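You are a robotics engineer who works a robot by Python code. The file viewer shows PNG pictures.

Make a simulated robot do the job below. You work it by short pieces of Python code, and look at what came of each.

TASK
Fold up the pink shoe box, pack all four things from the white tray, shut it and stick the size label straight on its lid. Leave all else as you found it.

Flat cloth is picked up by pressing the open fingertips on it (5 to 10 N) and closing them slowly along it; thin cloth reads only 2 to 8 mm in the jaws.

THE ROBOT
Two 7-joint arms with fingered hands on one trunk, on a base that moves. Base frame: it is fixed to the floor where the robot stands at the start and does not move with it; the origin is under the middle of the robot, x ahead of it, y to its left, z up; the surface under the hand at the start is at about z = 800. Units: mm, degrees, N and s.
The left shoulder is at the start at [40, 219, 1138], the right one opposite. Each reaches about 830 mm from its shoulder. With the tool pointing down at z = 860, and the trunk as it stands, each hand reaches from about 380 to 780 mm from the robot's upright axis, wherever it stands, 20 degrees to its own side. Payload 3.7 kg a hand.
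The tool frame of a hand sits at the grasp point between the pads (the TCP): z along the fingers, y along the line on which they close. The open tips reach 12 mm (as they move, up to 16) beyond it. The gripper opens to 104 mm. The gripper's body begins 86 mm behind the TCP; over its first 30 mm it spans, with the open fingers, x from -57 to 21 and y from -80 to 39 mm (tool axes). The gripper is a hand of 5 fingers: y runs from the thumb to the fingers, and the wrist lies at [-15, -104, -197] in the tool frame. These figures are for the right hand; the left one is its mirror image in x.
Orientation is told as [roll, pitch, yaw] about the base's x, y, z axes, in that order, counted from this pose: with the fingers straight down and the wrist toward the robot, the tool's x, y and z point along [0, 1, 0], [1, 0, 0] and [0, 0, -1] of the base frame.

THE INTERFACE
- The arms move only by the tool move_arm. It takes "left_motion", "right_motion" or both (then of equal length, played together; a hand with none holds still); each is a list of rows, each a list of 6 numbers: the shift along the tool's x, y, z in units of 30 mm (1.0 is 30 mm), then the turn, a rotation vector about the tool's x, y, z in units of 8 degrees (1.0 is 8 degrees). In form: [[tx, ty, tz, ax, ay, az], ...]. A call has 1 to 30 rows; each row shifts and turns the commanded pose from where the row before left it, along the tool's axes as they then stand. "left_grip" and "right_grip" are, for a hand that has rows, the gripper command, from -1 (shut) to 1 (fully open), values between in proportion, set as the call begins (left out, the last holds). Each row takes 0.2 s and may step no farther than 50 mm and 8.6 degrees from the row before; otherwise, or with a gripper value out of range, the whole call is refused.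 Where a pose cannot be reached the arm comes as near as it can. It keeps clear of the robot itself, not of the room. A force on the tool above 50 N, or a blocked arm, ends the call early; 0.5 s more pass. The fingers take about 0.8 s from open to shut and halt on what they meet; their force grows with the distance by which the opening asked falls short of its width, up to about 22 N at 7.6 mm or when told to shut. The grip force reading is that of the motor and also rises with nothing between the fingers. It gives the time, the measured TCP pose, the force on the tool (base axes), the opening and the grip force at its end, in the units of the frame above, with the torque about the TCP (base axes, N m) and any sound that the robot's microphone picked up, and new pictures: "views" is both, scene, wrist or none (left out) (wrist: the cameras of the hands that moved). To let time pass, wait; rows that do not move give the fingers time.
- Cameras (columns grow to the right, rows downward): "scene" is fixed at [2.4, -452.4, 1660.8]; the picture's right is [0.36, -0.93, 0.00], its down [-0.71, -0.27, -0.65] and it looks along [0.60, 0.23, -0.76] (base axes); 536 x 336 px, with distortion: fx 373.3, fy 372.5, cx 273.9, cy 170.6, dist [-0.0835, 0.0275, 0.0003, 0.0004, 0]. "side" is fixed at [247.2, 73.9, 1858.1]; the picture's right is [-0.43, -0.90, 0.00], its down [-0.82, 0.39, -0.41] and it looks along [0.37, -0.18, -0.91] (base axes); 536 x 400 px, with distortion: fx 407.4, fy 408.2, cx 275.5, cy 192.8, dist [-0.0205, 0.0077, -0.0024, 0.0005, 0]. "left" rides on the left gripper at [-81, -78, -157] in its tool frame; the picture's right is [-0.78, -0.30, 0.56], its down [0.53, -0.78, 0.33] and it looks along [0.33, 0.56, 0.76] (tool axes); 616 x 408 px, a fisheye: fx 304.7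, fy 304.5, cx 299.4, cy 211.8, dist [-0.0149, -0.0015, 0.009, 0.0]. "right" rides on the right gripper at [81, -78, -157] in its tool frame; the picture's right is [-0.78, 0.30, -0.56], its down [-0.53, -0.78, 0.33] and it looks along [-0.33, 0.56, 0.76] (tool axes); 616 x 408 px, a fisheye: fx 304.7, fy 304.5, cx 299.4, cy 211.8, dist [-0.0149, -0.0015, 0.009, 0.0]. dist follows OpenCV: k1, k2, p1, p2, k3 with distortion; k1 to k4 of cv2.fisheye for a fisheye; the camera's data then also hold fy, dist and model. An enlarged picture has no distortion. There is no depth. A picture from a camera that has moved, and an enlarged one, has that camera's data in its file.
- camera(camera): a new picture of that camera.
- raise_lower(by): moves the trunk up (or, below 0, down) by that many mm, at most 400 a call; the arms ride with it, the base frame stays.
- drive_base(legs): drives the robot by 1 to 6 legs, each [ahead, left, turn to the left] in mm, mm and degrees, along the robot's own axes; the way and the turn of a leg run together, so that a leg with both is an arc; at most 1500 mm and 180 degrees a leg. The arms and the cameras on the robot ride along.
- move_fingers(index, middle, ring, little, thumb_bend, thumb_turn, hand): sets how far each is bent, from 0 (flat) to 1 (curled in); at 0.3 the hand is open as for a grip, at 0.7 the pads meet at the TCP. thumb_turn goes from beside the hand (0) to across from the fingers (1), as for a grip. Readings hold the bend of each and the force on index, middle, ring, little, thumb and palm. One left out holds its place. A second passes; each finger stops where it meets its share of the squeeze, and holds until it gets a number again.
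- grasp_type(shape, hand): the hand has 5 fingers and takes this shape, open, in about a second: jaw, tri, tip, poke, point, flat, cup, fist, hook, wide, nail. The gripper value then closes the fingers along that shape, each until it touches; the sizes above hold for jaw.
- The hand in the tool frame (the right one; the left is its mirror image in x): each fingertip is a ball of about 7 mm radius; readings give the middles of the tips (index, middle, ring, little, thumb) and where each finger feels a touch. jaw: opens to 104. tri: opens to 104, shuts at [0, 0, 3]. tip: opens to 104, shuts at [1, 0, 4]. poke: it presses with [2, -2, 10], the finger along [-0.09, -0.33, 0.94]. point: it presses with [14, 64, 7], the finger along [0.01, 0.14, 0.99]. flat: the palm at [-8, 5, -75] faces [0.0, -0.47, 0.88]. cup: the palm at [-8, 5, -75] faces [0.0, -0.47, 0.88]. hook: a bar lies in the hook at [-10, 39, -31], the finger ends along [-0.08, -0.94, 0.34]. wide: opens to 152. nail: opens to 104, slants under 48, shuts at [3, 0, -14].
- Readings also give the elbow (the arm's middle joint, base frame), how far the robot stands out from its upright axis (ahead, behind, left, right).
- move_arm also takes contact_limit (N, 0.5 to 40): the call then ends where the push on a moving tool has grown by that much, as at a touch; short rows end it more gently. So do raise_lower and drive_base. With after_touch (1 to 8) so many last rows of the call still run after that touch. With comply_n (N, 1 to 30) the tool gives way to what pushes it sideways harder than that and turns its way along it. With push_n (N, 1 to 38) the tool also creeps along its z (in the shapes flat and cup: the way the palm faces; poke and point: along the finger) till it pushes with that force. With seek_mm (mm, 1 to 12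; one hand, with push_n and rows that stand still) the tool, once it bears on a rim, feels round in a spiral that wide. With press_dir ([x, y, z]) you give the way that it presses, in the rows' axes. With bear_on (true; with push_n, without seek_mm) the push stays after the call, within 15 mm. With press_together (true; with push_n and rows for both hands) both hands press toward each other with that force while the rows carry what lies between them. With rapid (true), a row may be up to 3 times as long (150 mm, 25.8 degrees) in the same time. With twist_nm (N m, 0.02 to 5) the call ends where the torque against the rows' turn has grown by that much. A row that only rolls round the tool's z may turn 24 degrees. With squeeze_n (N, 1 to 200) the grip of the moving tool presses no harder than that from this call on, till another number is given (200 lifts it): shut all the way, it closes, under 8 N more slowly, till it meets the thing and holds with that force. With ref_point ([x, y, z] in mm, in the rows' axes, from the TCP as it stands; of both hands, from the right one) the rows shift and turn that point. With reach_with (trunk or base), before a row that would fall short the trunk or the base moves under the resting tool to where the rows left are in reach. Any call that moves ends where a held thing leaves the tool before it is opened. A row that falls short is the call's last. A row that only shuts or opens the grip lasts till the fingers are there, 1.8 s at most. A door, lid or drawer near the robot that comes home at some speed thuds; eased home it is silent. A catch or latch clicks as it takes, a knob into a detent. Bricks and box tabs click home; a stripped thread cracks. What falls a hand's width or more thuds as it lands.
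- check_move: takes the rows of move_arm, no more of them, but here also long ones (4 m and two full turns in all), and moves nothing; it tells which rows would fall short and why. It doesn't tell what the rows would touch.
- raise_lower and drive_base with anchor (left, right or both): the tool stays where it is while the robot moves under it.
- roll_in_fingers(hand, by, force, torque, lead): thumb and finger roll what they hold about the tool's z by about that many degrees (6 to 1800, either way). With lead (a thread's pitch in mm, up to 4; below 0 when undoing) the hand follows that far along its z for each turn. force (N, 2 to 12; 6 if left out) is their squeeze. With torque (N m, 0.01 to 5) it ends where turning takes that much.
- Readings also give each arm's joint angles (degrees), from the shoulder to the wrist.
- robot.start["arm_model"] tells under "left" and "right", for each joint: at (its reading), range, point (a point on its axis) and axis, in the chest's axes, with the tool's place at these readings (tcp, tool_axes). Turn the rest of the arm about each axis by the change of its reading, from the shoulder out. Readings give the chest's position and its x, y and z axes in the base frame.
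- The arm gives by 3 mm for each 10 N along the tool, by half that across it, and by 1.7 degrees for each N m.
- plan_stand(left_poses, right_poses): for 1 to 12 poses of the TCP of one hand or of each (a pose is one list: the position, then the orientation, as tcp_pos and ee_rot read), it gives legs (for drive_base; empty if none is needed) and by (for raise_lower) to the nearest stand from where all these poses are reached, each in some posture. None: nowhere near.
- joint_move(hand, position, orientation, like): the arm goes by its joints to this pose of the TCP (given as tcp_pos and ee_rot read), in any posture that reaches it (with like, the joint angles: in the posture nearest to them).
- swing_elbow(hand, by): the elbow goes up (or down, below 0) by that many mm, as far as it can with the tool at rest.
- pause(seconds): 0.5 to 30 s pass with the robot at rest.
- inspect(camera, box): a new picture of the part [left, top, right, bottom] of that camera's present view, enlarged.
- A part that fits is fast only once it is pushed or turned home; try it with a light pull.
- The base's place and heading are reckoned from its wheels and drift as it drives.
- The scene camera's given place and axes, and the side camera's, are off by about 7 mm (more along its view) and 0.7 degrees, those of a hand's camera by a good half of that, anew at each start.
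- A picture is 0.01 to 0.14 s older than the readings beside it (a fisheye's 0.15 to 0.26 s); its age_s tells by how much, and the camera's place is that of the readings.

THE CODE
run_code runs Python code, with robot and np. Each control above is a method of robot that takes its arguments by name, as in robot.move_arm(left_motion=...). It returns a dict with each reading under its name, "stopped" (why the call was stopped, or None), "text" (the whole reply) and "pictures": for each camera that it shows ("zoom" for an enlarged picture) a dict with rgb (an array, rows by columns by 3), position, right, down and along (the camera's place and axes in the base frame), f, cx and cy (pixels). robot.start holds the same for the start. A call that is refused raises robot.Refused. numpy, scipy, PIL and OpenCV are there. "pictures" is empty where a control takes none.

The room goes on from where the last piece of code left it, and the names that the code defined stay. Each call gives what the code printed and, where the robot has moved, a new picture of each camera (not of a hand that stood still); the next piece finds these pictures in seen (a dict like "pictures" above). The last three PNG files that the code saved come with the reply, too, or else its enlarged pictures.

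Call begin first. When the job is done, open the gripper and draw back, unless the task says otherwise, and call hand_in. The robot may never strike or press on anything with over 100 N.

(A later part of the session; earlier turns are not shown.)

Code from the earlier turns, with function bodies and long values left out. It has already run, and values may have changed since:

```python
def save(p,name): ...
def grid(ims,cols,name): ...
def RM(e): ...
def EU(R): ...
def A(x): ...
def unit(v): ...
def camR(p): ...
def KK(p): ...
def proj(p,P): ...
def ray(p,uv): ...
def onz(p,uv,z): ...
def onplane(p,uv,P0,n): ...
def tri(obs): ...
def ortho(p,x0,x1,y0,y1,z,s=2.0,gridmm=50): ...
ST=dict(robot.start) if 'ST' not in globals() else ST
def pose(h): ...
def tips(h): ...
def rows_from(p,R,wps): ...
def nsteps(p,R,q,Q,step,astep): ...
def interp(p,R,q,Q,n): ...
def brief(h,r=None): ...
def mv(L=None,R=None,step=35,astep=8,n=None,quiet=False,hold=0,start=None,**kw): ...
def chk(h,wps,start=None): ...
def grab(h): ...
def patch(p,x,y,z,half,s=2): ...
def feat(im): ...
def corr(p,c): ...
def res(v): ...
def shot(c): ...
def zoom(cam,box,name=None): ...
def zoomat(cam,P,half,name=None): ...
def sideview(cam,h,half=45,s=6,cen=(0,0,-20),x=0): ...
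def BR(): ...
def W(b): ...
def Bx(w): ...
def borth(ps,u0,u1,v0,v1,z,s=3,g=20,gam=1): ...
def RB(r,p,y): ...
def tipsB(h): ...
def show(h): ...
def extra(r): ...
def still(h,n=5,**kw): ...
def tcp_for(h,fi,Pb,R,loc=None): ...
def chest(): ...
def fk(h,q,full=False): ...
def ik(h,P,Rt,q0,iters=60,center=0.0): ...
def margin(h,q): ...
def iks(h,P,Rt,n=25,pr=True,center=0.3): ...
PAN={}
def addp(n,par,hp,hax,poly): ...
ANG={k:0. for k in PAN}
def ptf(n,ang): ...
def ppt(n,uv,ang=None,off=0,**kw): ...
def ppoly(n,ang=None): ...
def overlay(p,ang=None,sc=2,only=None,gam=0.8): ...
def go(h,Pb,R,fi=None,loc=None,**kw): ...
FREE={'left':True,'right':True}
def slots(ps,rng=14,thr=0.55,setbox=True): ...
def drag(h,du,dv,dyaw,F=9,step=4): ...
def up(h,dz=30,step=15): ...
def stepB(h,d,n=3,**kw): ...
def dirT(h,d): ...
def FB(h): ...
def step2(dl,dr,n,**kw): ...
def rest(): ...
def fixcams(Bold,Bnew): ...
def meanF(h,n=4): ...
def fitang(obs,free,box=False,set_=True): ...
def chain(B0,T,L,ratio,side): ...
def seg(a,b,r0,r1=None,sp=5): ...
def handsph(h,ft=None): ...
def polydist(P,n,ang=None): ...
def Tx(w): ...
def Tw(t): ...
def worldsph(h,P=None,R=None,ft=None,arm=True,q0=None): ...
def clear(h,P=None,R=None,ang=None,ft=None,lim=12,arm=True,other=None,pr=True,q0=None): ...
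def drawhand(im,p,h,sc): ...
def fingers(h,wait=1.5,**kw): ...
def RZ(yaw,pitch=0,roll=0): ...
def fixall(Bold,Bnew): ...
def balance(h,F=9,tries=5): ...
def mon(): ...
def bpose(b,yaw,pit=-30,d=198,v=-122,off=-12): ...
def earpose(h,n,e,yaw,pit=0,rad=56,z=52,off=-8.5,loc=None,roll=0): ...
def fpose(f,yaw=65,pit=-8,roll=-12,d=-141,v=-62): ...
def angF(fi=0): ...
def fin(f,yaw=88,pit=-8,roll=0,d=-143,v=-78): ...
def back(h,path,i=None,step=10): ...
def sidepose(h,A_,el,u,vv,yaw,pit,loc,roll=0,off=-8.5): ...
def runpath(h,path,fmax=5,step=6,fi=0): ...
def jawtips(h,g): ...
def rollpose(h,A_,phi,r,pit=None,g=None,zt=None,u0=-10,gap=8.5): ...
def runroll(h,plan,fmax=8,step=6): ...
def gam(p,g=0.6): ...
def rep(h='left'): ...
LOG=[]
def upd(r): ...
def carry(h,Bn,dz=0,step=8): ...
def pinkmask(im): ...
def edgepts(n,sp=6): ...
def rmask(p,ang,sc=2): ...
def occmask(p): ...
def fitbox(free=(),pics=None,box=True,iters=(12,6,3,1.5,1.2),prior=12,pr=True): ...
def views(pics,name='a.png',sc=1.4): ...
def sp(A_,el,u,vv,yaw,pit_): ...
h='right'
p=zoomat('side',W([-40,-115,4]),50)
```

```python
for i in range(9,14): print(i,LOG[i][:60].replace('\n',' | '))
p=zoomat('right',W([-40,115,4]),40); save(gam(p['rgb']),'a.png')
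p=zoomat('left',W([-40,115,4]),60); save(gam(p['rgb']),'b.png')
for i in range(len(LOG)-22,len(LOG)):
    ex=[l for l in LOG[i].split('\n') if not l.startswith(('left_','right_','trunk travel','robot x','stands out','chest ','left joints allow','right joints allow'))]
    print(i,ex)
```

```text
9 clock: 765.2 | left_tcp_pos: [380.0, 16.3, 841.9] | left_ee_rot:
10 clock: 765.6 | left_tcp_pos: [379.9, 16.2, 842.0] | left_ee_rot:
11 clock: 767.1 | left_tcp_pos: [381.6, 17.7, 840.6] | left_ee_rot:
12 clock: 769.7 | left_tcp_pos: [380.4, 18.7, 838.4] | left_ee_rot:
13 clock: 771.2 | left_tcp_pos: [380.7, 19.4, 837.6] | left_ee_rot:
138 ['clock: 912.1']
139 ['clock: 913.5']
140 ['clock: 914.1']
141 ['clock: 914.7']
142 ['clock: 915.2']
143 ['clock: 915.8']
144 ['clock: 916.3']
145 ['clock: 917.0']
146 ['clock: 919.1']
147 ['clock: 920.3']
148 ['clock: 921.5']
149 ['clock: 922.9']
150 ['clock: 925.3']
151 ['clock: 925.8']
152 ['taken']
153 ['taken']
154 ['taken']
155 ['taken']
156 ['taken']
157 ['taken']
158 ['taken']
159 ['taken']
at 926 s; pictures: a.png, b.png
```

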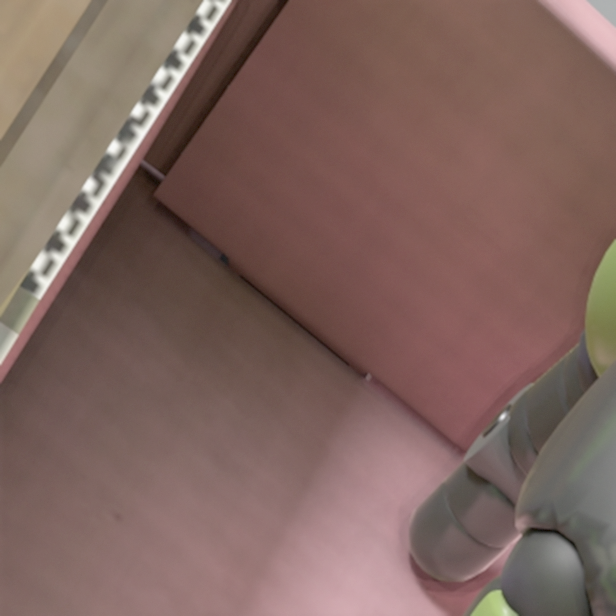

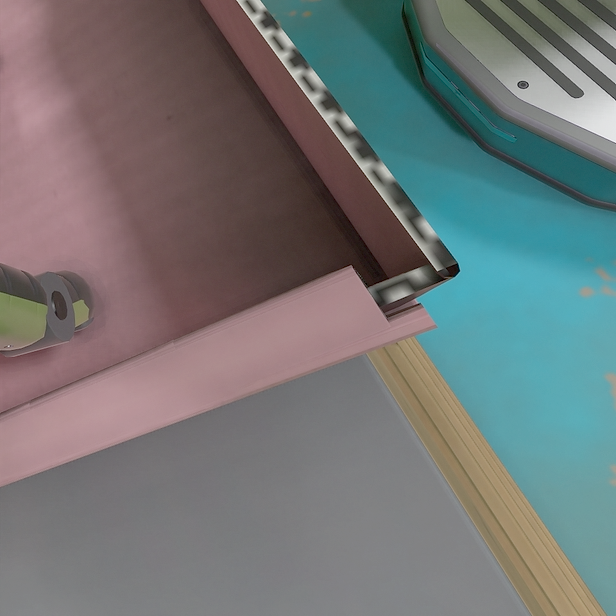

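```python
import re
def lg(i,h):
    t=LOG[i]; out=[]
    for l in t.split('\n'):
        if l.startswith(('clock',h+'_tcp_pos',h+'_opening',h+'_finger forces',h+'_force','heard',h+'_fingertips',h+'_ee_rot')): out.append(l.replace(h+'_',''))
    print(i,' | '.join(out))
for i in range(0,15): lg(i,'left')
print()
for i in range(139,151): lg(i,'right')
print(PAN['iR'])
```

```text
0 clock: 759.7 | tcp_pos: [379.3, 19.1, 840.0] | ee_rot: [0.0, 3.7, -96.8] | force: [-1.2, -3.3, 3.7] | opening: 10.9 | finger forces: [10.0, 5.9, 1.6, 1.0, 15.4, 0.0] | fingertips: [[-4.7, 9.9, 2.3], [10.8, 10.1, 2.3], [27.7, 11.1, -1.4], [42.7, 10.4, -11.7], [-0.7, -8.9, 1.7]]
1 clock: 760.4 | tcp_pos: [379.3, 19.0, 840.1] | ee_rot: [0.0, 3.8, -96.9] | force: [-1.5, -2.9, 4.3] | opening: 10.9 | finger forces: [9.9, 5.9, 1.5, 1.1, 15.3, 0.1] | fingertips: [[-4.7, 9.9, 2.3], [10.8, 10.1, 2.3], [27.7, 11.1, -1.4], [42.7, 10.4, -11.7], [-0.7, -8.9, 1.7]]
2 clock: 761.2 | tcp_pos: [379.3, 18.7, 840.0] | ee_rot: [0.1, 3.8, -96.9] | force: [-1.3, -1.6, 5.6] | opening: 10.0 | finger forces: [9.5, 5.6, 1.3, 1.5, 15.9, 0.1] | fingertips: [[-5.3, 9.0, 3.1], [10.8, 10.1, 2.3], [27.7, 11.1, -1.4], [42.9, 8.9, -11.4], [-0.7, -8.9, 1.7]]
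3 clock: 762.0 | tcp_pos: [379.4, 18.7, 840.0] | ee_rot: [0.0, 3.8, -96.9] | force: [-2.5, -3.2, 6.4] | opening: 9.8 | finger forces: [9.9, 5.7, 1.3, 1.5, 15.9, 0.0] | fingertips: [[-5.3, 9.0, 3.1], [10.8, 10.1, 2.3], [27.7, 11.1, -1.4], [42.9, 8.9, -11.4], [-0.7, -8.9, 1.7]]
4 clock: 762.9 | tcp_pos: [380.2, 16.0, 840.7] | ee_rot: [0.1, 3.9, -96.8] | force: [-4.4, -1.3, 10.0] | opening: 9.8 | finger forces: [9.9, 5.8, 1.4, 1.3, 17.0, 0.0] | fingertips: [[-5.3, 9.0, 3.1], [10.8, 10.1, 2.3], [27.1, 9.7, -1.5], [42.9, 8.9, -11.4], [-1.5, -9.9, 2.1]]
5 clock: 764.0 | tcp_pos: [380.3, 16.0, 840.7] | ee_rot: [0.1, 3.9, -96.9] | force: [-3.6, 0.1, 11.3] | opening: 9.7 | finger forces: [9.8, 5.6, 1.3, 1.2, 17.4, 0.1] | fingertips: [[-5.3, 9.0, 3.1], [10.8, 10.1, 2.3], [27.1, 9.7, -1.5], [42.9, 8.9, -11.4], [-1.5, -9.9, 2.1]]
6 
7 
8 
9 clock: 765.2 | tcp_pos: [380.0, 16.3, 841.9] | ee_rot: [-0.2, 3.8, -96.8] | force: [-0.3, -0.9, 3.0] | opening: 9.7 | finger forces: [9.2, 5.3, 1.0, 1.9, 15.7, 0.0] | fingertips: [[-6.1, 8.0, 3.3], [10.8, 10.1, 2.3], [27.3, 10.9, -0.6], [43.2, 9.5, -12.8], [-1.5, -9.1, 2.5]]
10 clock: 765.6 | tcp_pos: [379.9, 16.2, 842.0] | ee_rot: [-0.2, 3.8, -96.8] | force: [-1.0, -1.6, 3.0] | opening: 9.0 | finger forces: [10.2, 5.1, 1.3, 1.8, 16.0, 0.1] | fingertips: [[-5.8, 9.0, 3.2], [10.8, 10.1, 2.3], [27.3, 10.9, -0.6], [43.2, 8.6, -12.4], [-0.5, -9.2, 2.1]]
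11 clock: 767.1 | tcp_pos: [381.6, 17.7, 840.6] | ee_rot: [0.0, 3.9, -96.8] | force: [-1.2, -3.6, 1.0] | opening: 12.6 | finger forces: [2.0, 1.7, 0.8, 1.1, 1.5, 0.0] | fingertips: [[-4.6, 11.1, 3.5], [10.9, 11.5, 1.4], [27.3, 10.9, -0.6], [42.8, 10.3, -12.1], [-0.4, -10.7, 2.1]] | heard: click, click
12 clock: 769.7 | tcp_pos: [380.4, 18.7, 838.4] | ee_rot: [0.0, 4.0, -96.6] | force: [0.4, 0.0, 0.5] | opening: 21.4 | finger forces: [0.0, 0.0, 0.0, 0.0, 0.0, 0.0] | fingertips: [[-6.5, 17.0, 4.6], [11.3, 14.2, 2.3], [26.5, 15.0, -0.2], [42.6, 14.9, -11.8], [-0.1, -15.1, 1.6]] | heard: click, click
13 clock: 771.2 | tcp_pos: [380.7, 19.4, 837.6] | ee_rot: [0.0, 4.0, -96.6] | force: [0.6, -0.2, 0.5] | opening: 35.6 | finger forces: [0.0, 0.0, 0.0, 0.0, 0.1, 0.1] | fingertips: [[-6.0, 24.2, 3.7], [11.1, 25.5, 4.0], [27.6, 25.0, 0.0], [42.2, 27.5, -12.2], [-0.7, -25.8, 3.1]]
14 

139 clock: 913.5 | tcp_pos: [336.1, -191.1, 839.1] | ee_rot: [0.2, 3.7, 78.9] | force: [0.5, 2.8, -0.1] | opening: 8.0 | finger forces: [10.2, 4.7, 2.3, 1.3, 16.4, 0.0] | fingertips: [[4.4, 8.9, 3.9], [-10.7, 9.8, 1.9], [-26.7, 9.8, -1.3], [-42.9, 9.2, -11.3], [-1.3, -10.0, 1.6]]
140 clock: 914.1 | tcp_pos: [336.1, -191.1, 839.1] | ee_rot: [0.3, 3.7, 78.9] | force: [0.0, 4.0, 0.5] | opening: 8.0 | finger forces: [10.2, 5.0, 2.4, 1.3, 16.1, 0.0] | fingertips: [[4.4, 8.9, 3.9], [-10.7, 9.8, 1.9], [-26.7, 9.8, -1.3], [-42.9, 9.2, -11.3], [-1.3, -10.0, 1.6]]
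141 clock: 914.7 | tcp_pos: [336.1, -191.1, 838.8] | ee_rot: [0.2, 3.6, 78.9] | force: [-0.1, 2.3, 2.6] | opening: 8.0 | finger forces: [10.6, 5.0, 2.5, 1.4, 16.7, 0.1] | fingertips: [[4.4, 8.9, 3.9], [-10.7, 9.8, 1.9], [-26.7, 9.8, -1.3], [-42.9, 9.2, -11.3], [-1.3, -10.0, 1.6]]
142 clock: 915.2 | tcp_pos: [336.1, -191.1, 838.7] | ee_rot: [0.1, 3.6, 78.9] | force: [0.0, 2.6, 3.5] | opening: 8.0 | finger forces: [10.6, 4.9, 2.7, 1.4, 17.0, 0.0] | fingertips: [[4.4, 8.9, 3.9], [-10.7, 9.8, 1.9], [-26.7, 9.8, -1.3], [-42.9, 9.2, -11.3], [-1.3, -10.0, 1.6]]
143 clock: 915.8 | tcp_pos: [336.9, -190.2, 839.7] | ee_rot: [0.2, 3.7, 78.8] | force: [-2.3, 0.9, 7.9] | opening: 7.9 | finger forces: [10.5, 5.0, 2.5, 1.0, 17.7, 0.0] | fingertips: [[4.4, 8.9, 3.9], [-10.7, 9.8, 1.9], [-26.7, 9.8, -1.3], [-42.4, 8.8, -12.0], [-1.3, -10.0, 1.6]]
144 clock: 916.3 | tcp_pos: [336.8, -189.9, 839.6] | ee_rot: [0.1, 3.7, 78.8] | force: [-1.9, 0.0, 10.0] | opening: 7.4 | finger forces: [10.3, 4.9, 2.1, 0.9, 18.3, 0.0] | fingertips: [[4.8, 9.1, 3.0], [-10.7, 9.2, 1.7], [-26.7, 9.8, -1.3], [-42.4, 8.8, -12.0], [-1.3, -10.0, 1.6]]
145 clock: 917.0 | tcp_pos: [336.9, -190.1, 840.0] | ee_rot: [0.1, 3.7, 78.9] | force: [-2.0, 2.0, 4.5] | opening: 7.3 | finger forces: [10.5, 4.9, 2.2, 1.6, 17.3, 0.0] | fingertips: [[5.4, 8.4, 3.6], [-10.9, 9.8, 1.5], [-26.7, 9.8, -1.3], [-41.4, 7.7, -11.7], [-1.3, -10.0, 1.6]]
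146 clock: 919.1 | tcp_pos: [338.2, -191.9, 839.4] | ee_rot: [0.4, 3.7, 79.1] | force: [-0.3, 0.4, -0.6] | opening: 8.3 | finger forces: [4.3, 2.0, 0.8, 0.9, 8.2, 0.0] | fingertips: [[7.0, 10.8, 4.3], [-10.9, 9.4, 2.2], [-28.4, 9.8, -1.8], [-41.9, 9.4, -12.0], [-0.1, -10.7, 2.2]]
147 clock: 920.3 | tcp_pos: [338.3, -191.7, 839.5] | ee_rot: [0.4, 3.7, 79.1] | force: [-0.2, 0.4, -0.2] | opening: 9.0 | finger forces: [0.5, 0.3, 0.1, 0.0, 1.0, 0.1] | fingertips: [[6.8, 11.1, 3.9], [-10.4, 10.8, 2.9], [-26.7, 10.5, -1.4], [-42.1, 9.6, -11.8], [0.0, -12.1, 3.2]]
148 clock: 921.5 | tcp_pos: [338.3, -191.8, 839.3] | ee_rot: [0.4, 3.7, 79.1] | force: [0.3, 0.0, 0.8] | opening: 20.8 | finger forces: [0.0, 0.1, 0.1, 0.0, 0.0, 0.0] | fingertips: [[7.6, 17.8, 3.7], [-11.0, 17.4, 4.0], [-27.5, 17.6, 1.8], [-41.9, 19.9, -13.1], [-0.8, -19.5, 3.4]]
149 clock: 922.9 | tcp_pos: [338.3, -191.7, 839.3] | ee_rot: [0.4, 3.7, 79.1] | force: [-0.1, 0.3, -0.1] | opening: 36.6 | finger forces: [0.1, 0.0, 0.0, 0.1, 0.0, 0.1] | fingertips: [[6.2, 24.7, 3.5], [-11.2, 25.5, 4.2], [-26.8, 25.7, 1.6], [-42.1, 27.8, -12.8], [0.4, -26.4, 2.6]]
150 clock: 925.3 | tcp_pos: [336.8, -192.8, 936.0] | ee_rot: [-0.4, 4.4, 78.0] | force: [0.1, 0.0, -0.5] | opening: 36.6 | finger forces: [0.0, 0.1, 0.0, 0.0, 0.0, 0.1] | fingertips: [[6.2, 24.7, 3.5], [-11.2, 25.5, 4.2], [-26.8, 25.7, 1.6], [-42.1, 27.8, -12.8], [0.4, -26.4, 2.6]]
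{'par': 'sR', 'hp': array([   0. , -208. ,    1.4]), 'ax': array([-1.,  0.,  0.]), 'poly': array([[ -76. , -208. ,    1.4],
       [ -73.5, -283.7,    1.4],
       [ -57. , -283.7,    1.4],
       [ -56. , -287. ,    1.4],
       [ -29. , -287. ,    1.4],
       [ -28. , -283.7,    1.4],
       [  28. , -283.7,    1.4],
       [  29. , -287. ,    1.4],
       [  56. , -287. ,    1.4],
       [  57. , -283.7,    1.4],
       [  73.5, -283.7,    1.4],
       [  76. , -208. ,    1.4]])}
at 926 s; pictures: none, as the robot has not moved
```

```python
for n in('SR','sR','iR'): ANG[n]=90
ANG['eBR']=92; ANG['eFR']=92
go('right',[-10,-200,190],RZ(70,0),step=25)
FREE['left']=True
go('left',[0,44,30],RZ(-90,0),step=8); rest()
pl=zoomat('left',W([-42,-115,4]),22)
go('left',[0,44,150],RZ(-90,0),step=20); go('left',[-10,220,190],RZ(-70,0),step=30)
print(clear('right',W([0,-30,34]),RZ(90,0),ft=jawtips('right',-0.3),lim=15))
go('right',[0,-30,150],RZ(90,0),step=30); go('right',[0,-30,34],RZ(90,0),step=15); rest()
pr_=zoomat('right',W([-42,115,4]),22); pr2=zoomat('right',W([42,115,4]),22)
grid([gam(pl['rgb']),gam(pr_['rgb'])[:,::-1],gam(pr2['rgb'])[:,::-1]],3,'a.png')
```

```text
IK e=0.000 m=42 j4=78  
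[]
at 938 s; pictures: scene, right, left, side, a.png
```

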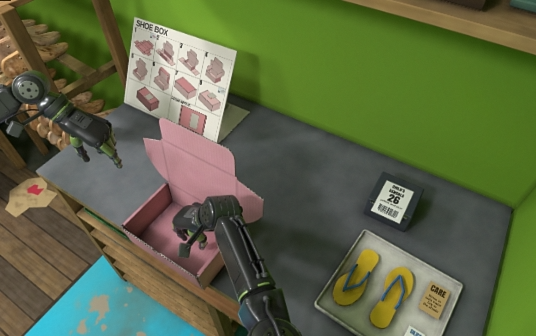

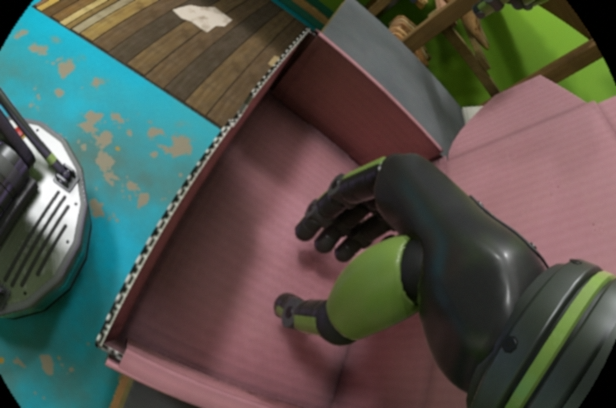

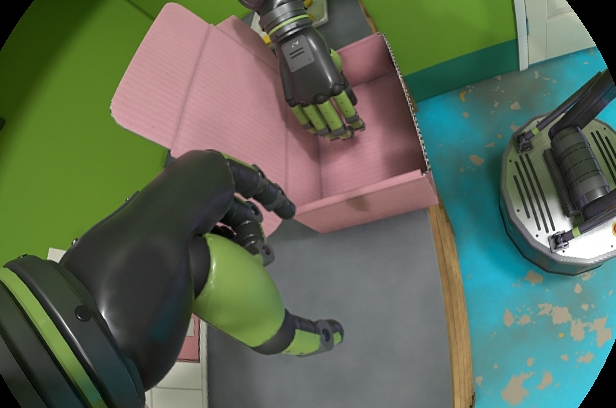

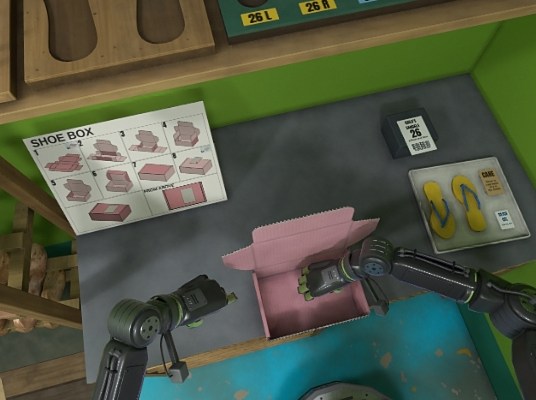

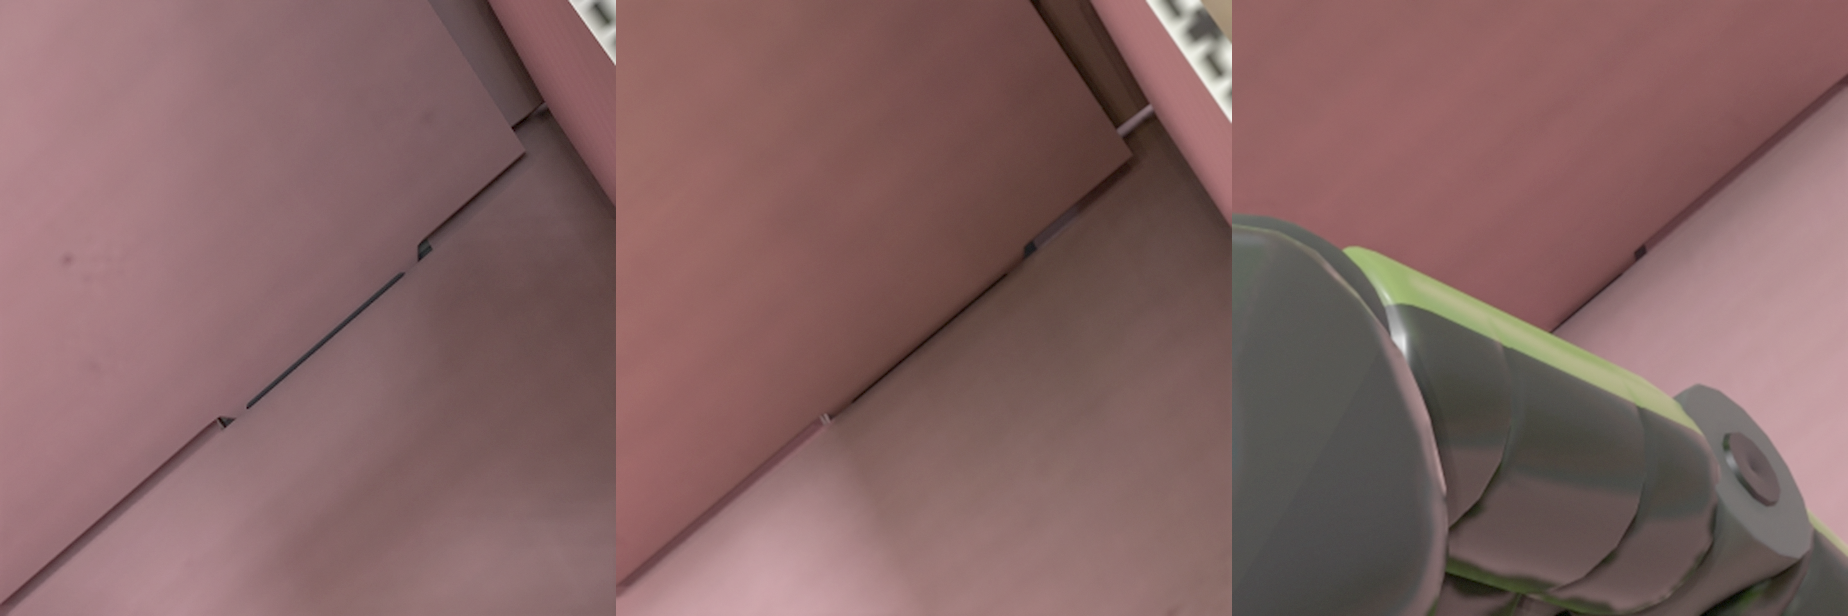

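```python
h='right'
go(h,[0,-30,130],RZ(90,0),step=20,right_grip=-1)
go(h,[-5,-119,130],RZ(90,0),step=25); upd(robot.pause(seconds=1))
print(tipsB(h))
# finger row lies along the wall: put the middle finger over the top fold
R=RZ(90,-35)
loc=[-11,7,4]
print(clear(h,tcp_for(h,1,[0,-118.5,86],R,loc),R,lim=8))
go(h,[0,-118.5,100],R,loc=loc,step=15); print(tipsB(h))
r=stepB(h,[0,0,-20],10,contact_limit=3); print(tipsB(h),FB(h),ST['right_finger forces'])
```

```text
[[  -7.8 -120.2  129. ]
 [   7.3 -123.1  130.8]
 [  23.7 -115.3  130.9]
 [  38.9 -112.5  142.9]
 [  -0.9 -104.4  134.9]]
IK e=0.000 m=42 j4=84  index/sR -3 index/SR -3 ring/SR 0 ring/sR 0 middle/sR 0 middle/SR 0 ring/iR 3 index/iR 3 middle/iR 6
[(np.float64(-2.513892090346288), 'index', 'sR'), (np.float64(-2.5138920903462765), 'index', 'SR'), (np.float64(0.19316597764735732), 'ring', 'SR'), (np.float64(0.1931659776473751), 'ring', 'sR'), (np.float64(0.23664831268155062), 'middle', 'sR'), (np.float64(0.23664831268155773), 'middle', 'SR'), (np.float64(3.104365912359407), 'ring', 'iR'), (np.float64(3.1733707266180247), 'index', 'iR'), (np.float64(6.190177517333958), 'middle', 'iR'), (np.float64(7.681945616734456), 'index', 'eFR')]
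[[ -15.4 -127.6   98. ]
 [  -0.3 -131.    97.8]
 [  16.1 -124.5  102.2]
 [  31.4 -129.   113.6]
 [  -8.5 -117.9  111.8]]
  SOUND> heard: click, click
STOPPED: stopped in row 8 (right hand): the force on the tool changed by as much as was asked; the commanded pose now lies on the row's line, as far along as t
  > heard: click, click
[[ -14.5 -127.6   86.5]
 [   0.6 -130.9   86.3]
 [  17.  -124.5   90.7]
 [  32.3 -128.9  102.1]
 [  -7.6 -117.9  100.3]] [-0.7  0.4  1.3] [0.1, 0.0, 0.1, 0.0, 0.1, 0.0]
at 946 s; pictures: scene, right, side
```

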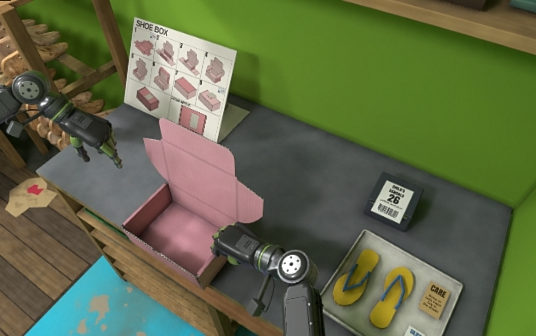

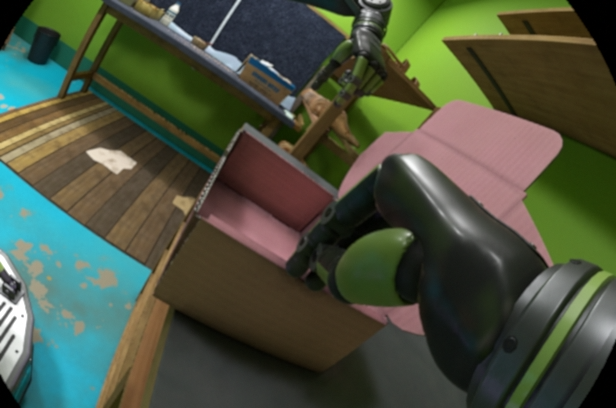

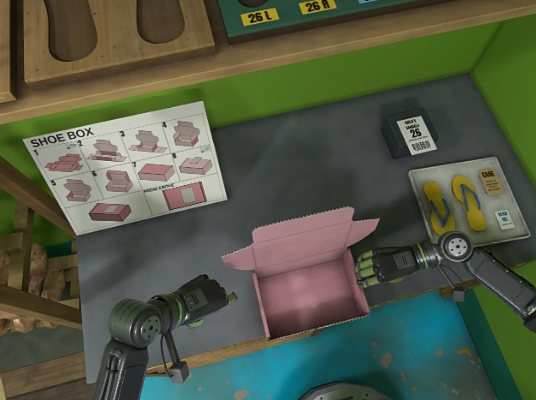

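```python
up(h,15); still(h,6,right_grip=-0.5); print(ST['right_fingertips'])
R=RZ(90,-20); ft=jawtips(h,-0.5)
go(h,[0,-119,98],R,loc=ft[1],step=10); print(tipsB(h))
for k in range(2):
    r=stepB(h,[0,0,-16],8,contact_limit=3); print('touch',tipsB(h)[:3],FB(h),ST['right_finger forces'])
    for j in range(6):
        stepB(h,[0,0,-1.5],2); f=FB(h); print('  ',tipsB(h)[1],f,ST['right_finger forces'])
        if f[2]>11: break
    go(h,[0,-119,96],R,loc=ft[1],step=3); still(h,4); print('released')
```

```text
[[6.0, -1.8, -2.4], [-9.7, -3.3, -6.4], [-27.9, 19.1, -0.1], [-42.1, 21.9, -11.7], [-0.9, 11.9, -8.2]]
[[ -17.7 -142.3   99.1]
 [  -2.  -145.2  102.4]
 [  16.3 -122.1  104.2]
 [  30.5 -123.5  116.1]
 [ -10.7 -132.   108.9]]
  SOUND> heard: click, click
STOPPED: stopped in row 8 (right hand): the force on the tool changed by as much as was asked; the commanded pose now lies on the row's line, as far along as t
  > heard: click, click
touch [[ -16.6 -142.5   84.9]
 [  -1.5 -144.6   87.4]
 [  16.8 -121.5   89.3]] [-0.1 -0.5  0.6] [0.0, 0.0, 0.8, 0.0, 0.0, 0.0]
   [  -1.7 -144.7   87.6] [-0.7 -0.4  2.9] [0.1, 0.0, 2.1, 0.0, 0.1, 0.0]
   [  -1.5 -145.8   86.8] [-1.3  0.8  5.1] [0.0, 0.0, 4.6, 0.0, 0.1, 0.0]
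   [  -1.9 -146.    88.4] [-2.2 -0.3  6.2] [0.0, 0.1, 6.1, 0.1, 0.0, 0.0]
   [  -1.7 -145.8   88.8] [-2.4  0.3  9.6] [0.0, 0.0, 9.1, 0.1, 0.0, 0.1]
   [  -1.  -145.    87.3] [-3.4 -0.1  9.7] [0.2, 0.1, 9.5, 0.1, 0.0, 0.0]
   [  -0.9 -144.9   87.1] [-1.2 -1.4 12.6] [0.0, 0.0, 13.1, 0.0, 0.1, 0.0]
released
STOPPED: stopped in row 3 (right hand): the force on the tool changed by as much as was asked; the commanded pose now lies on the row's line, as far along as t
touch [[ -17.6 -143.3   86.9]
 [  -2.4 -145.2   89.1]
 [  14.1 -120.4   90.9]] [ 0.3 -1.   1.8] [0.0, 0.1, 0.9, 0.0, 0.0, 0.0]
   [  -2.4 -145.3   88.1] [-0.6 -0.4  1.5] [0.0, 0.0, 1.7, 0.1, 0.0, 0.1]
   [  -2.3 -145.5   88.3] [-0.1 -0.   6.2] [0.0, 0.1, 5.4, 0.0, 0.0, 0.0]
   [  -2.8 -144.9   88.1] [-1.6 -1.3  7.3] [0.0, 0.0, 6.8, 0.1, 0.0, 0.1]
   [  -1.8 -145.4   87.6] [-0.8 -0.8  7.8] [0.0, 0.0, 7.7, 0.0, 0.0, 0.1]
   [  -1.5 -145.4   87.7] [-2.2 -0.9 10. ] [0.1, 0.0, 10.4, 0.1, 0.0, 0.0]
   [  -1.3 -144.4   88.3] [-3.1 -2.5 11.9] [0.0, 0.1, 13.6, 0.0, 0.0, 0.0]
released
at 970 s; pictures: scene, right, side
```

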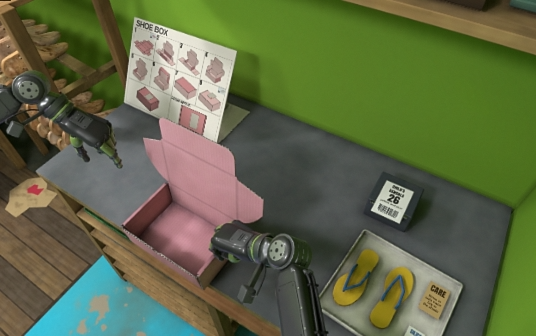

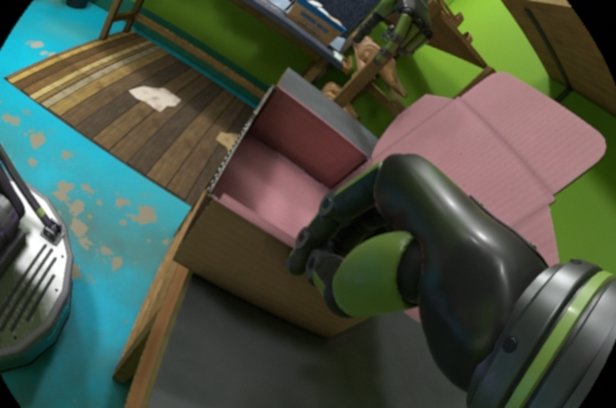

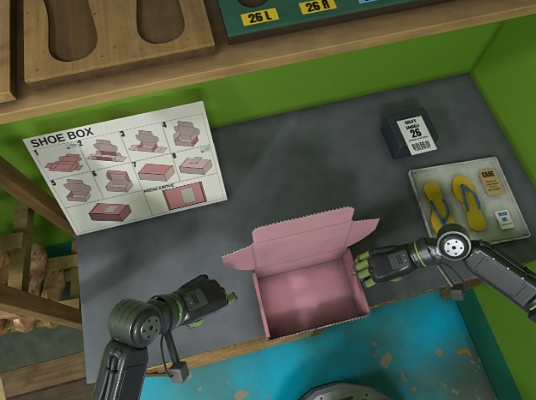

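```python
up('right',50); still('right',8,right_grip=0.6); print(ST['right_fingertips'],ST['right_finger forces'])
go('right',[-10,-200,190],RZ(70,0),step=25)
h='left'
r=upd(robot.grasp_type(shape='jaw',hand='left')); still(h,8,left_grip=0.3); print(ST['left_fingertips'])
R=RZ(-90,-25); ft=jawtips(h,0.3)
print(clear(h,tcp_for(h,1,[0,119,86],R,ft[1]),R,ft=ft,lim=8))
go(h,[0,119,130],R,loc=ft[1],step=25); go(h,[0,119,96],R,loc=ft[1],step=10); print(tipsB(h))
r=stepB(h,[0,0,-16],8,contact_limit=3); print('touch',tipsB(h)[:3],FB(h),ST['left_finger forces'])
for j in range(7):
    stepB(h,[0,0,-1.5],2); f=FB(h); print('  ',tipsB(h)[1],f,ST['left_finger forces'])
    if f[2]>11: break
go(h,[0,119,100],R,loc=ft[1],step=3); still(h,4)
go(h,[-10,220,190],RZ(-70,0),step=25); rest()
pics=fitbox(['F','B','wR','wL','lid','T']); views(pics)
```

```text
[[5.5, -0.6, -2.7], [-11.0, 4.2, -7.4], [-27.2, 48.9, -0.1], [-42.8, 49.2, -14.5], [1.0, 11.6, -6.7]] [0.0, 0.0, 0.0, 0.0, 0.0, 0.0]
[[-5.9, 41.5, 3.7], [11.4, 40.9, 2.3], [28.4, 42.4, 0.0], [42.0, 43.3, -13.2], [0.1, -41.4, 2.3]]
IK e=0.000 m=30 j4=73  middle/sL -2 index/sL -1 middle/iL -1 index/iL -1 middle/SL -0 index/SL -0 ring/sL 2 ring/iL 3 ring/SL 3
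[(np.float64(-1.6000000000000014), 'middle', 'sL'), (np.float64(-1.2374768851853801), 'index', 'sL'), (np.float64(-1.1932869451571246), 'middle', 'iL'), (np.float64(-0.794691502245171), 'index', 'iL'), (np.float64(-0.32834232152561516), 'middle', 'SL'), (np.float64(-0.11297271821811083), 'index', 'SL'), (np.float64(2.2604807261243653), 'ring', 'sL'), (np.float64(2.632910375558634), 'ring', 'iL'), (np.float64(2.9213984340100296), 'ring', 'SL'), (np.float64(7.1805184500902985), 'index', 'eFL')]
[[-17.7 120.4  96.7]
 [ -0.4 121.5  97.7]
 [ 16.6 121.  100.4]
 [ 30.2 125.8 112.8]
 [-11.5 196.1  62.9]]
STOPPED: stopped in row 7 (left hand): the force on the tool changed by as much as was asked; the commanded pose now lies on the row's line, as far along as th
touch [[-16.6 120.   89.5]
 [  0.4 120.5  88.8]
 [ 17.7 120.7  93.3]] [-0.   1.1  2.8] [0.0, 2.3, 0.1, 0.0, 0.0, 0.0]
   [  0.1 120.1  89. ] [-0.2  1.1  3.5] [0.1, 4.4, 0.0, 0.0, 0.1, 0.0]
   [  0.5 119.2  88.9] [-0.5  0.2  5.4] [0.0, 5.4, 0.0, 0.0, 0.0, 0.1]
   [  2.2 120.5  88.7] [-0.6  1.3  6.7] [0.0, 7.0, 0.1, 0.1, 0.0, 0.1]
   [  2.2 120.5  88.8] [-0.5  3.   8.8] [0.0, 9.0, 0.1, 0.1, 0.0, 0.0]
   [  2.1 120.4  88.8] [ 0.2  2.4 10.8] [0.0, 11.6, 0.1, 0.0, 0.0, 0.0]
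   [ -0.6 120.   88.5] [-0.4  3.2 13. ] [0.1, 12.8, 0.0, 0.0, 0.1, 0.0]
box T [-102.6   58.5] yaw rel -0.9 {'F': 86.4, 'B': 88.3, 'wR': -0.9, 'wL': -3.1, 'lid': -6.0, 'T': 1.9} n 1155 med res 0.98
at 1001 s; pictures: scene, right, left, side, a.png
```

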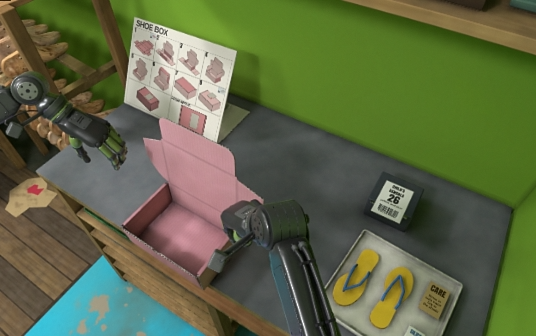

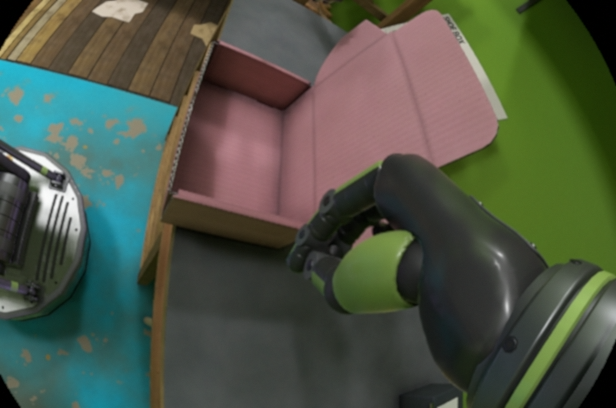

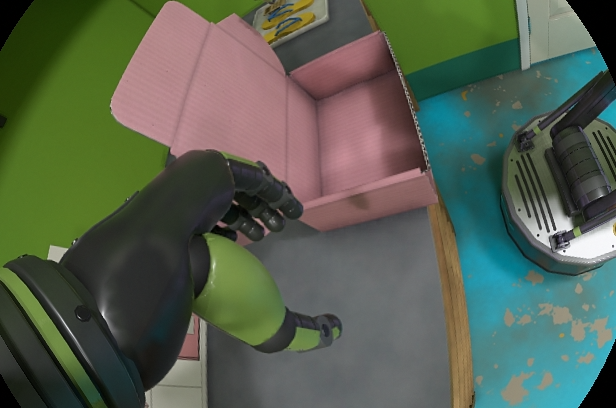

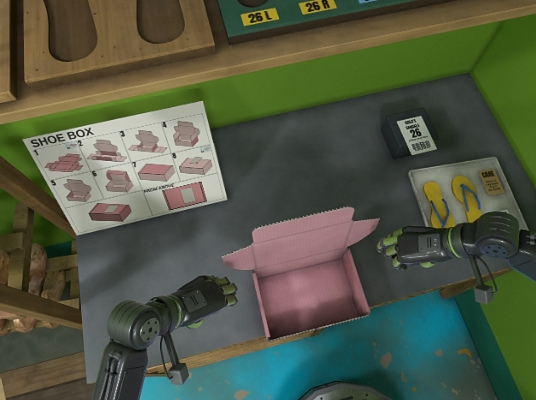

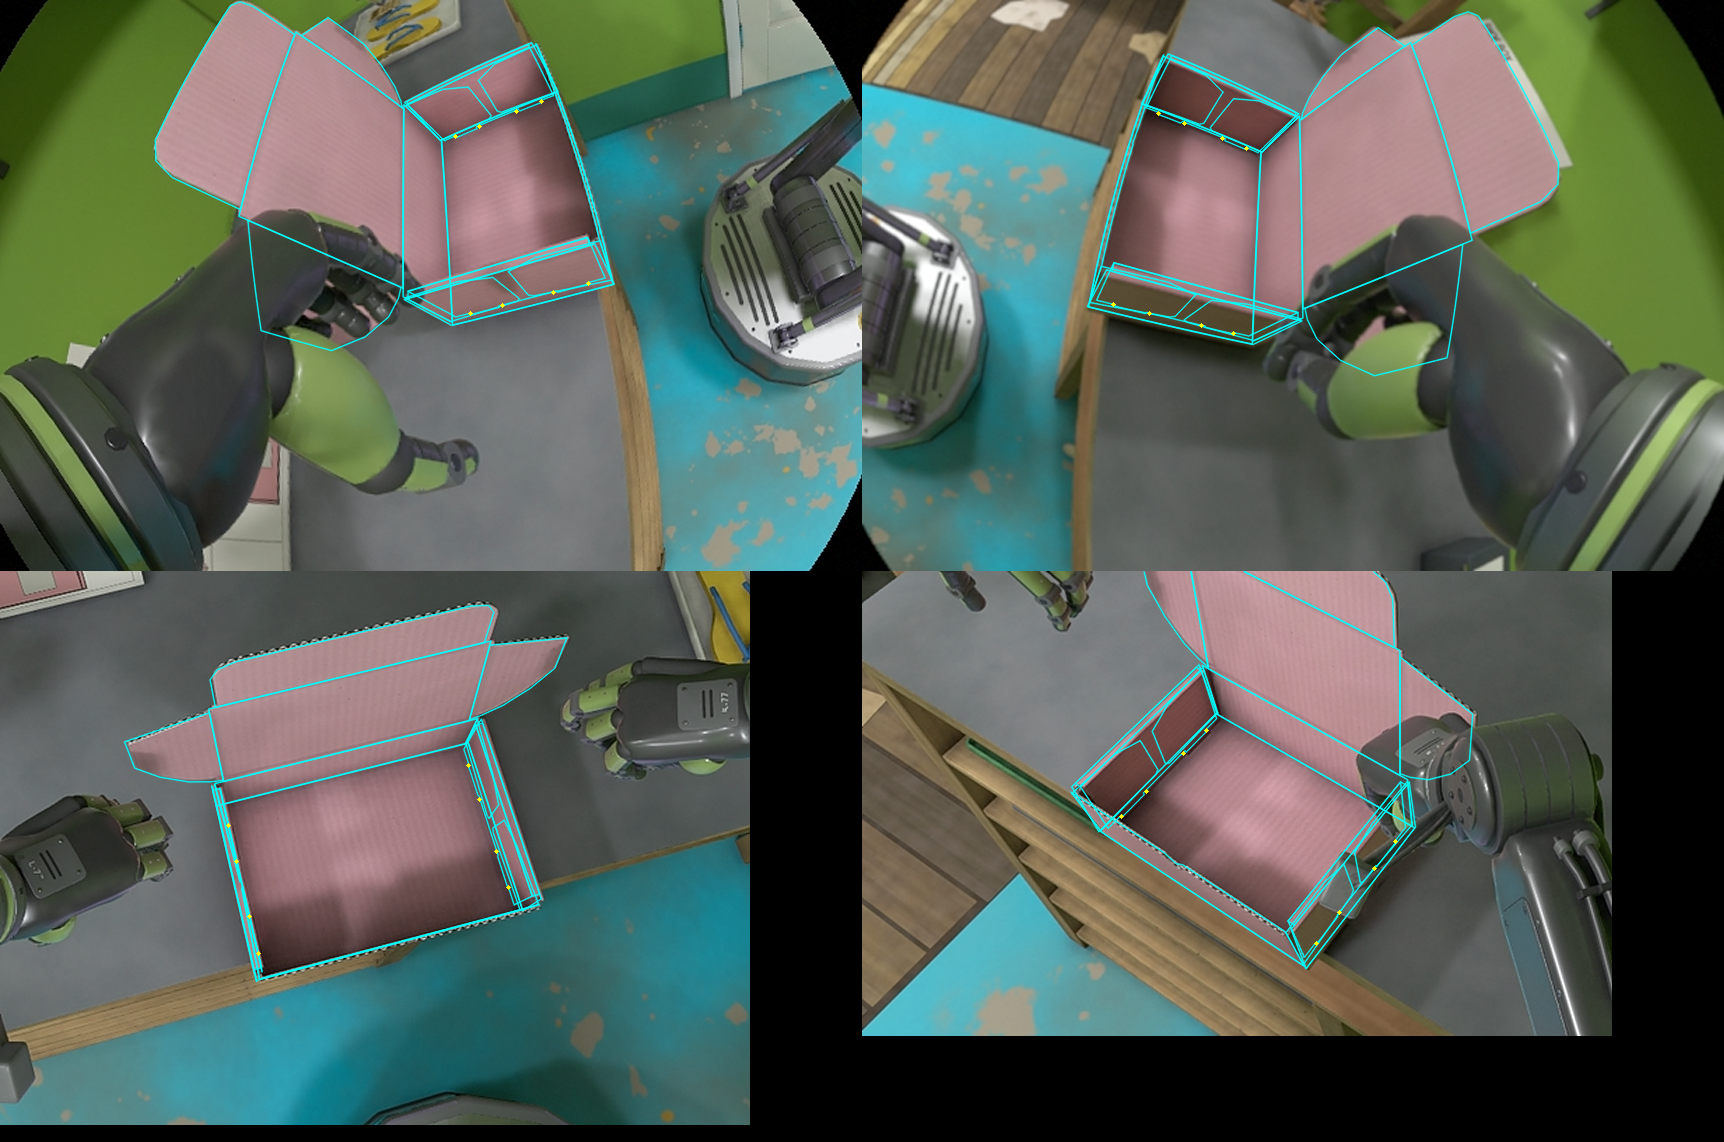

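```python
rest(); print([ (k,ST[k]) for k in ST if k.startswith('right') and ('bend' in k or 'finger' in k or 'grip' in k or 'open' in k)])
t=fingers('right',wait=1,index=0.2,middle=0.2,thumb_bend=0.9); print(t,[ST[k] for k in ST if k.startswith('right') and 'bend' in k])
t=fingers('right',wait=1,thumb_bend=0.2); print(t,[ST[k] for k in ST if k.startswith('right') and 'bend' in k])
```

```text
[('right_opening', 16.0), ('right_gripper_force', 0.1), ('right_bend', [0.74, 0.74, 0.38, 0.39, 0.79, 1.0]), ('right_finger forces', [0.1, 0.0, 0.1, 0.0, 0.1, 0.0]), ('right_fingertips', [[5.4, 0.5, -1.7], [-11.0, 4.9, -6.9], [-27.2, 48.9, -0.1], [-42.8, 49.2, -14.5], [-1.0, 9.8, -6.2]])]
[[5.9, 2.3, -3.0], [-11.0, 10.1, -8.7], [-27.2, 48.9, -0.1], [-42.8, 49.2, -14.5], [-0.8, 15.8, -8.0]] [[0.73, 0.73, 0.38, 0.39, 0.83, 1.0]]
[[6.3, 1.4, -2.7], [-10.8, 8.5, -7.2], [-27.2, 48.9, -0.1], [-42.8, 49.2, -14.5], [-1.4, 12.7, -5.5]] [[0.73, 0.73, 0.38, 0.39, 0.81, 1.0]]
at 1008 s; pictures: scene, right, side
```

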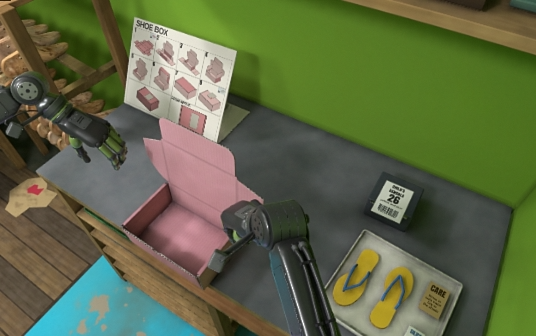

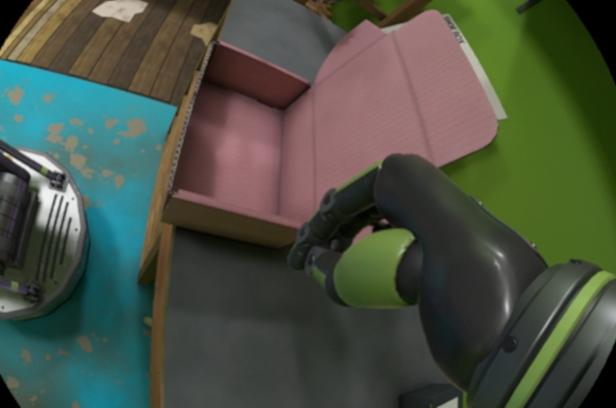

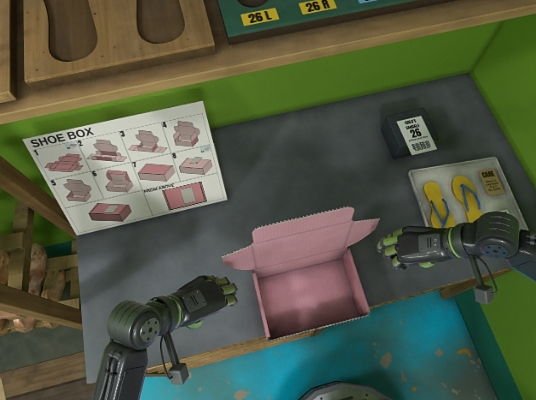

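```python
P,R=pose('right')
a=zoomat('right',P,45); b=zoomat('left',P,60); c=zoomat('side',P,70)
grid([gam(a['rgb']),gam(b['rgb']),gam(c['rgb'])],3,'a.png'); print(LOG[-4][-900:])
```

```text
[82.4, 60.5, -69.2, 89.0, 111.4, -76.7, -44.0]
left_elbow: [163.3, 403.2, 1118.3]
right_tcp_pos: [323.9, -269.9, 992.1]
right_ee_rot: [0.0, -0.2, 58.5]
right_force: [-1.0, 0.6, 0.2]
right_mean force: [-0.05, -0.04, 0.3]
right_torque: [-0.03, -0.02, 0.01]
right_opening: 0.0
right_gripper_force: 0.1
right_shape: fingers
right_bend: [0.73, 0.73, 0.38, 0.39, 0.81, 1.0]
right_finger forces: [0.0, 0.0, 0.0, 0.0, 0.1, 0.0]
right_fingertips: [[6.3, 1.4, -2.7], [-10.8, 8.5, -7.2], [-27.2, 48.9, -0.1], [-42.8, 49.2, -14.5], [-1.4, 12.7, -5.5]]
right_joint angles: [80.6, 50.0, -66.8, 100.0, 99.2, -71.5, -20.4]
right_elbow: [44.8, -525.6, 1106.2]
trunk travel left (down, up): [-373.0, 98.0]
robot x, y, heading: [-128.5, -37.1, -10.1]
stands out: [562.0, 361.0, 556.0, 525.0]
chest position: [-127.0, -37.1, 1133.9]
chest axes: [[0.9851, -0.1719, -0.0022], [0.1719, 0.9851, -0.0004], [0.0022, 0.0, 1.0]]
at 1008 s; pictures: a.png
```

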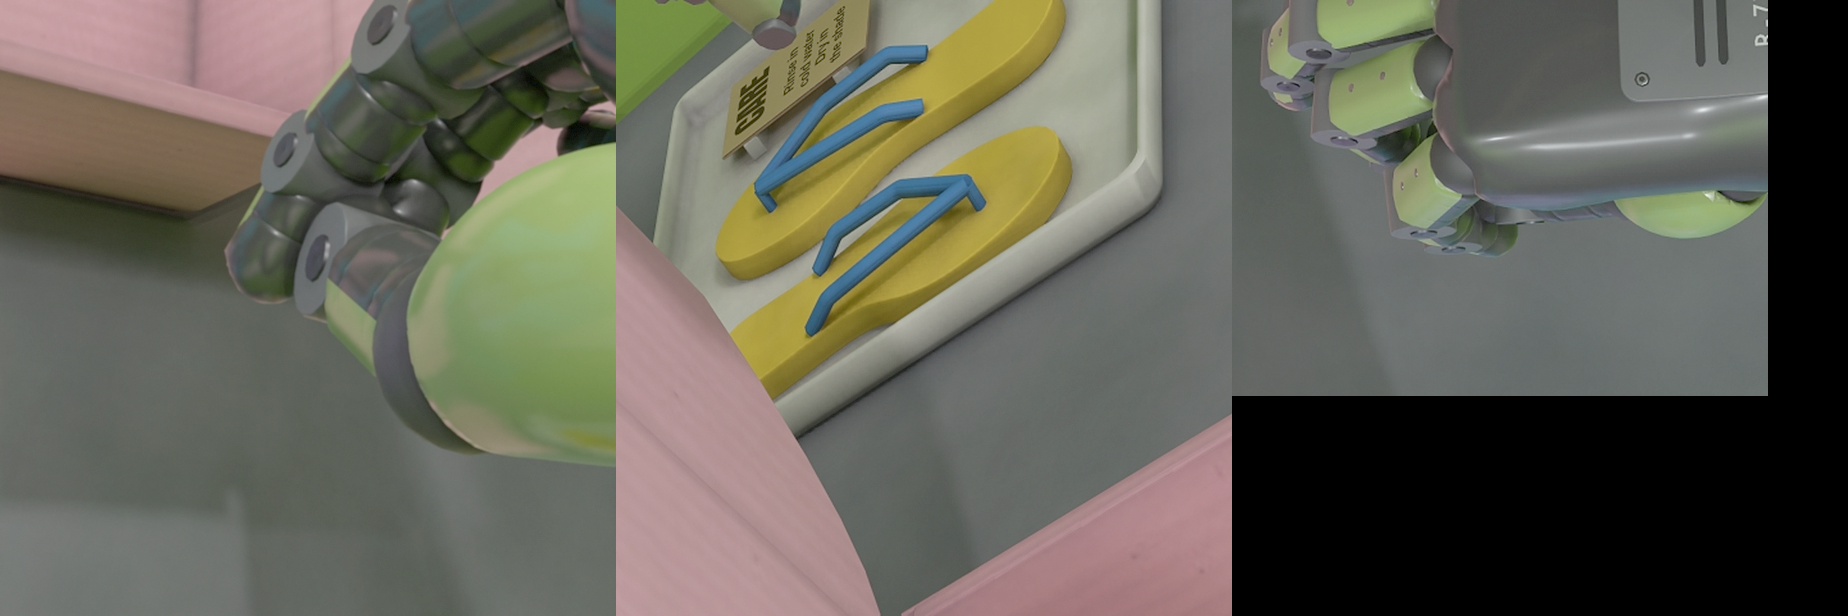

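```python
def tr(**k):
    t=fingers('right',wait=1,**k); print(k,t[0],t[1],t[4],ST['right_bend'])
    return ST['right_bend'][0]<0.6 or ST['right_bend'][4]<0.6
for k in [dict(thumb_bend=1.0),dict(index=0.0,middle=0.0),dict(thumb_turn=0.6),dict(index=0.0),dict(thumb_bend=0.0)]:
    if tr(**k): break
```

```text
{'thumb_bend': 1.0} [8.2, 29.4, 4.4] [-10.1, 28.2, -7.7] [4.8, 28.0, -20.0] [0.53, 0.6, 0.38, 0.39, 0.92, 1.0]
at 1010 s; pictures: scene, right, side
```

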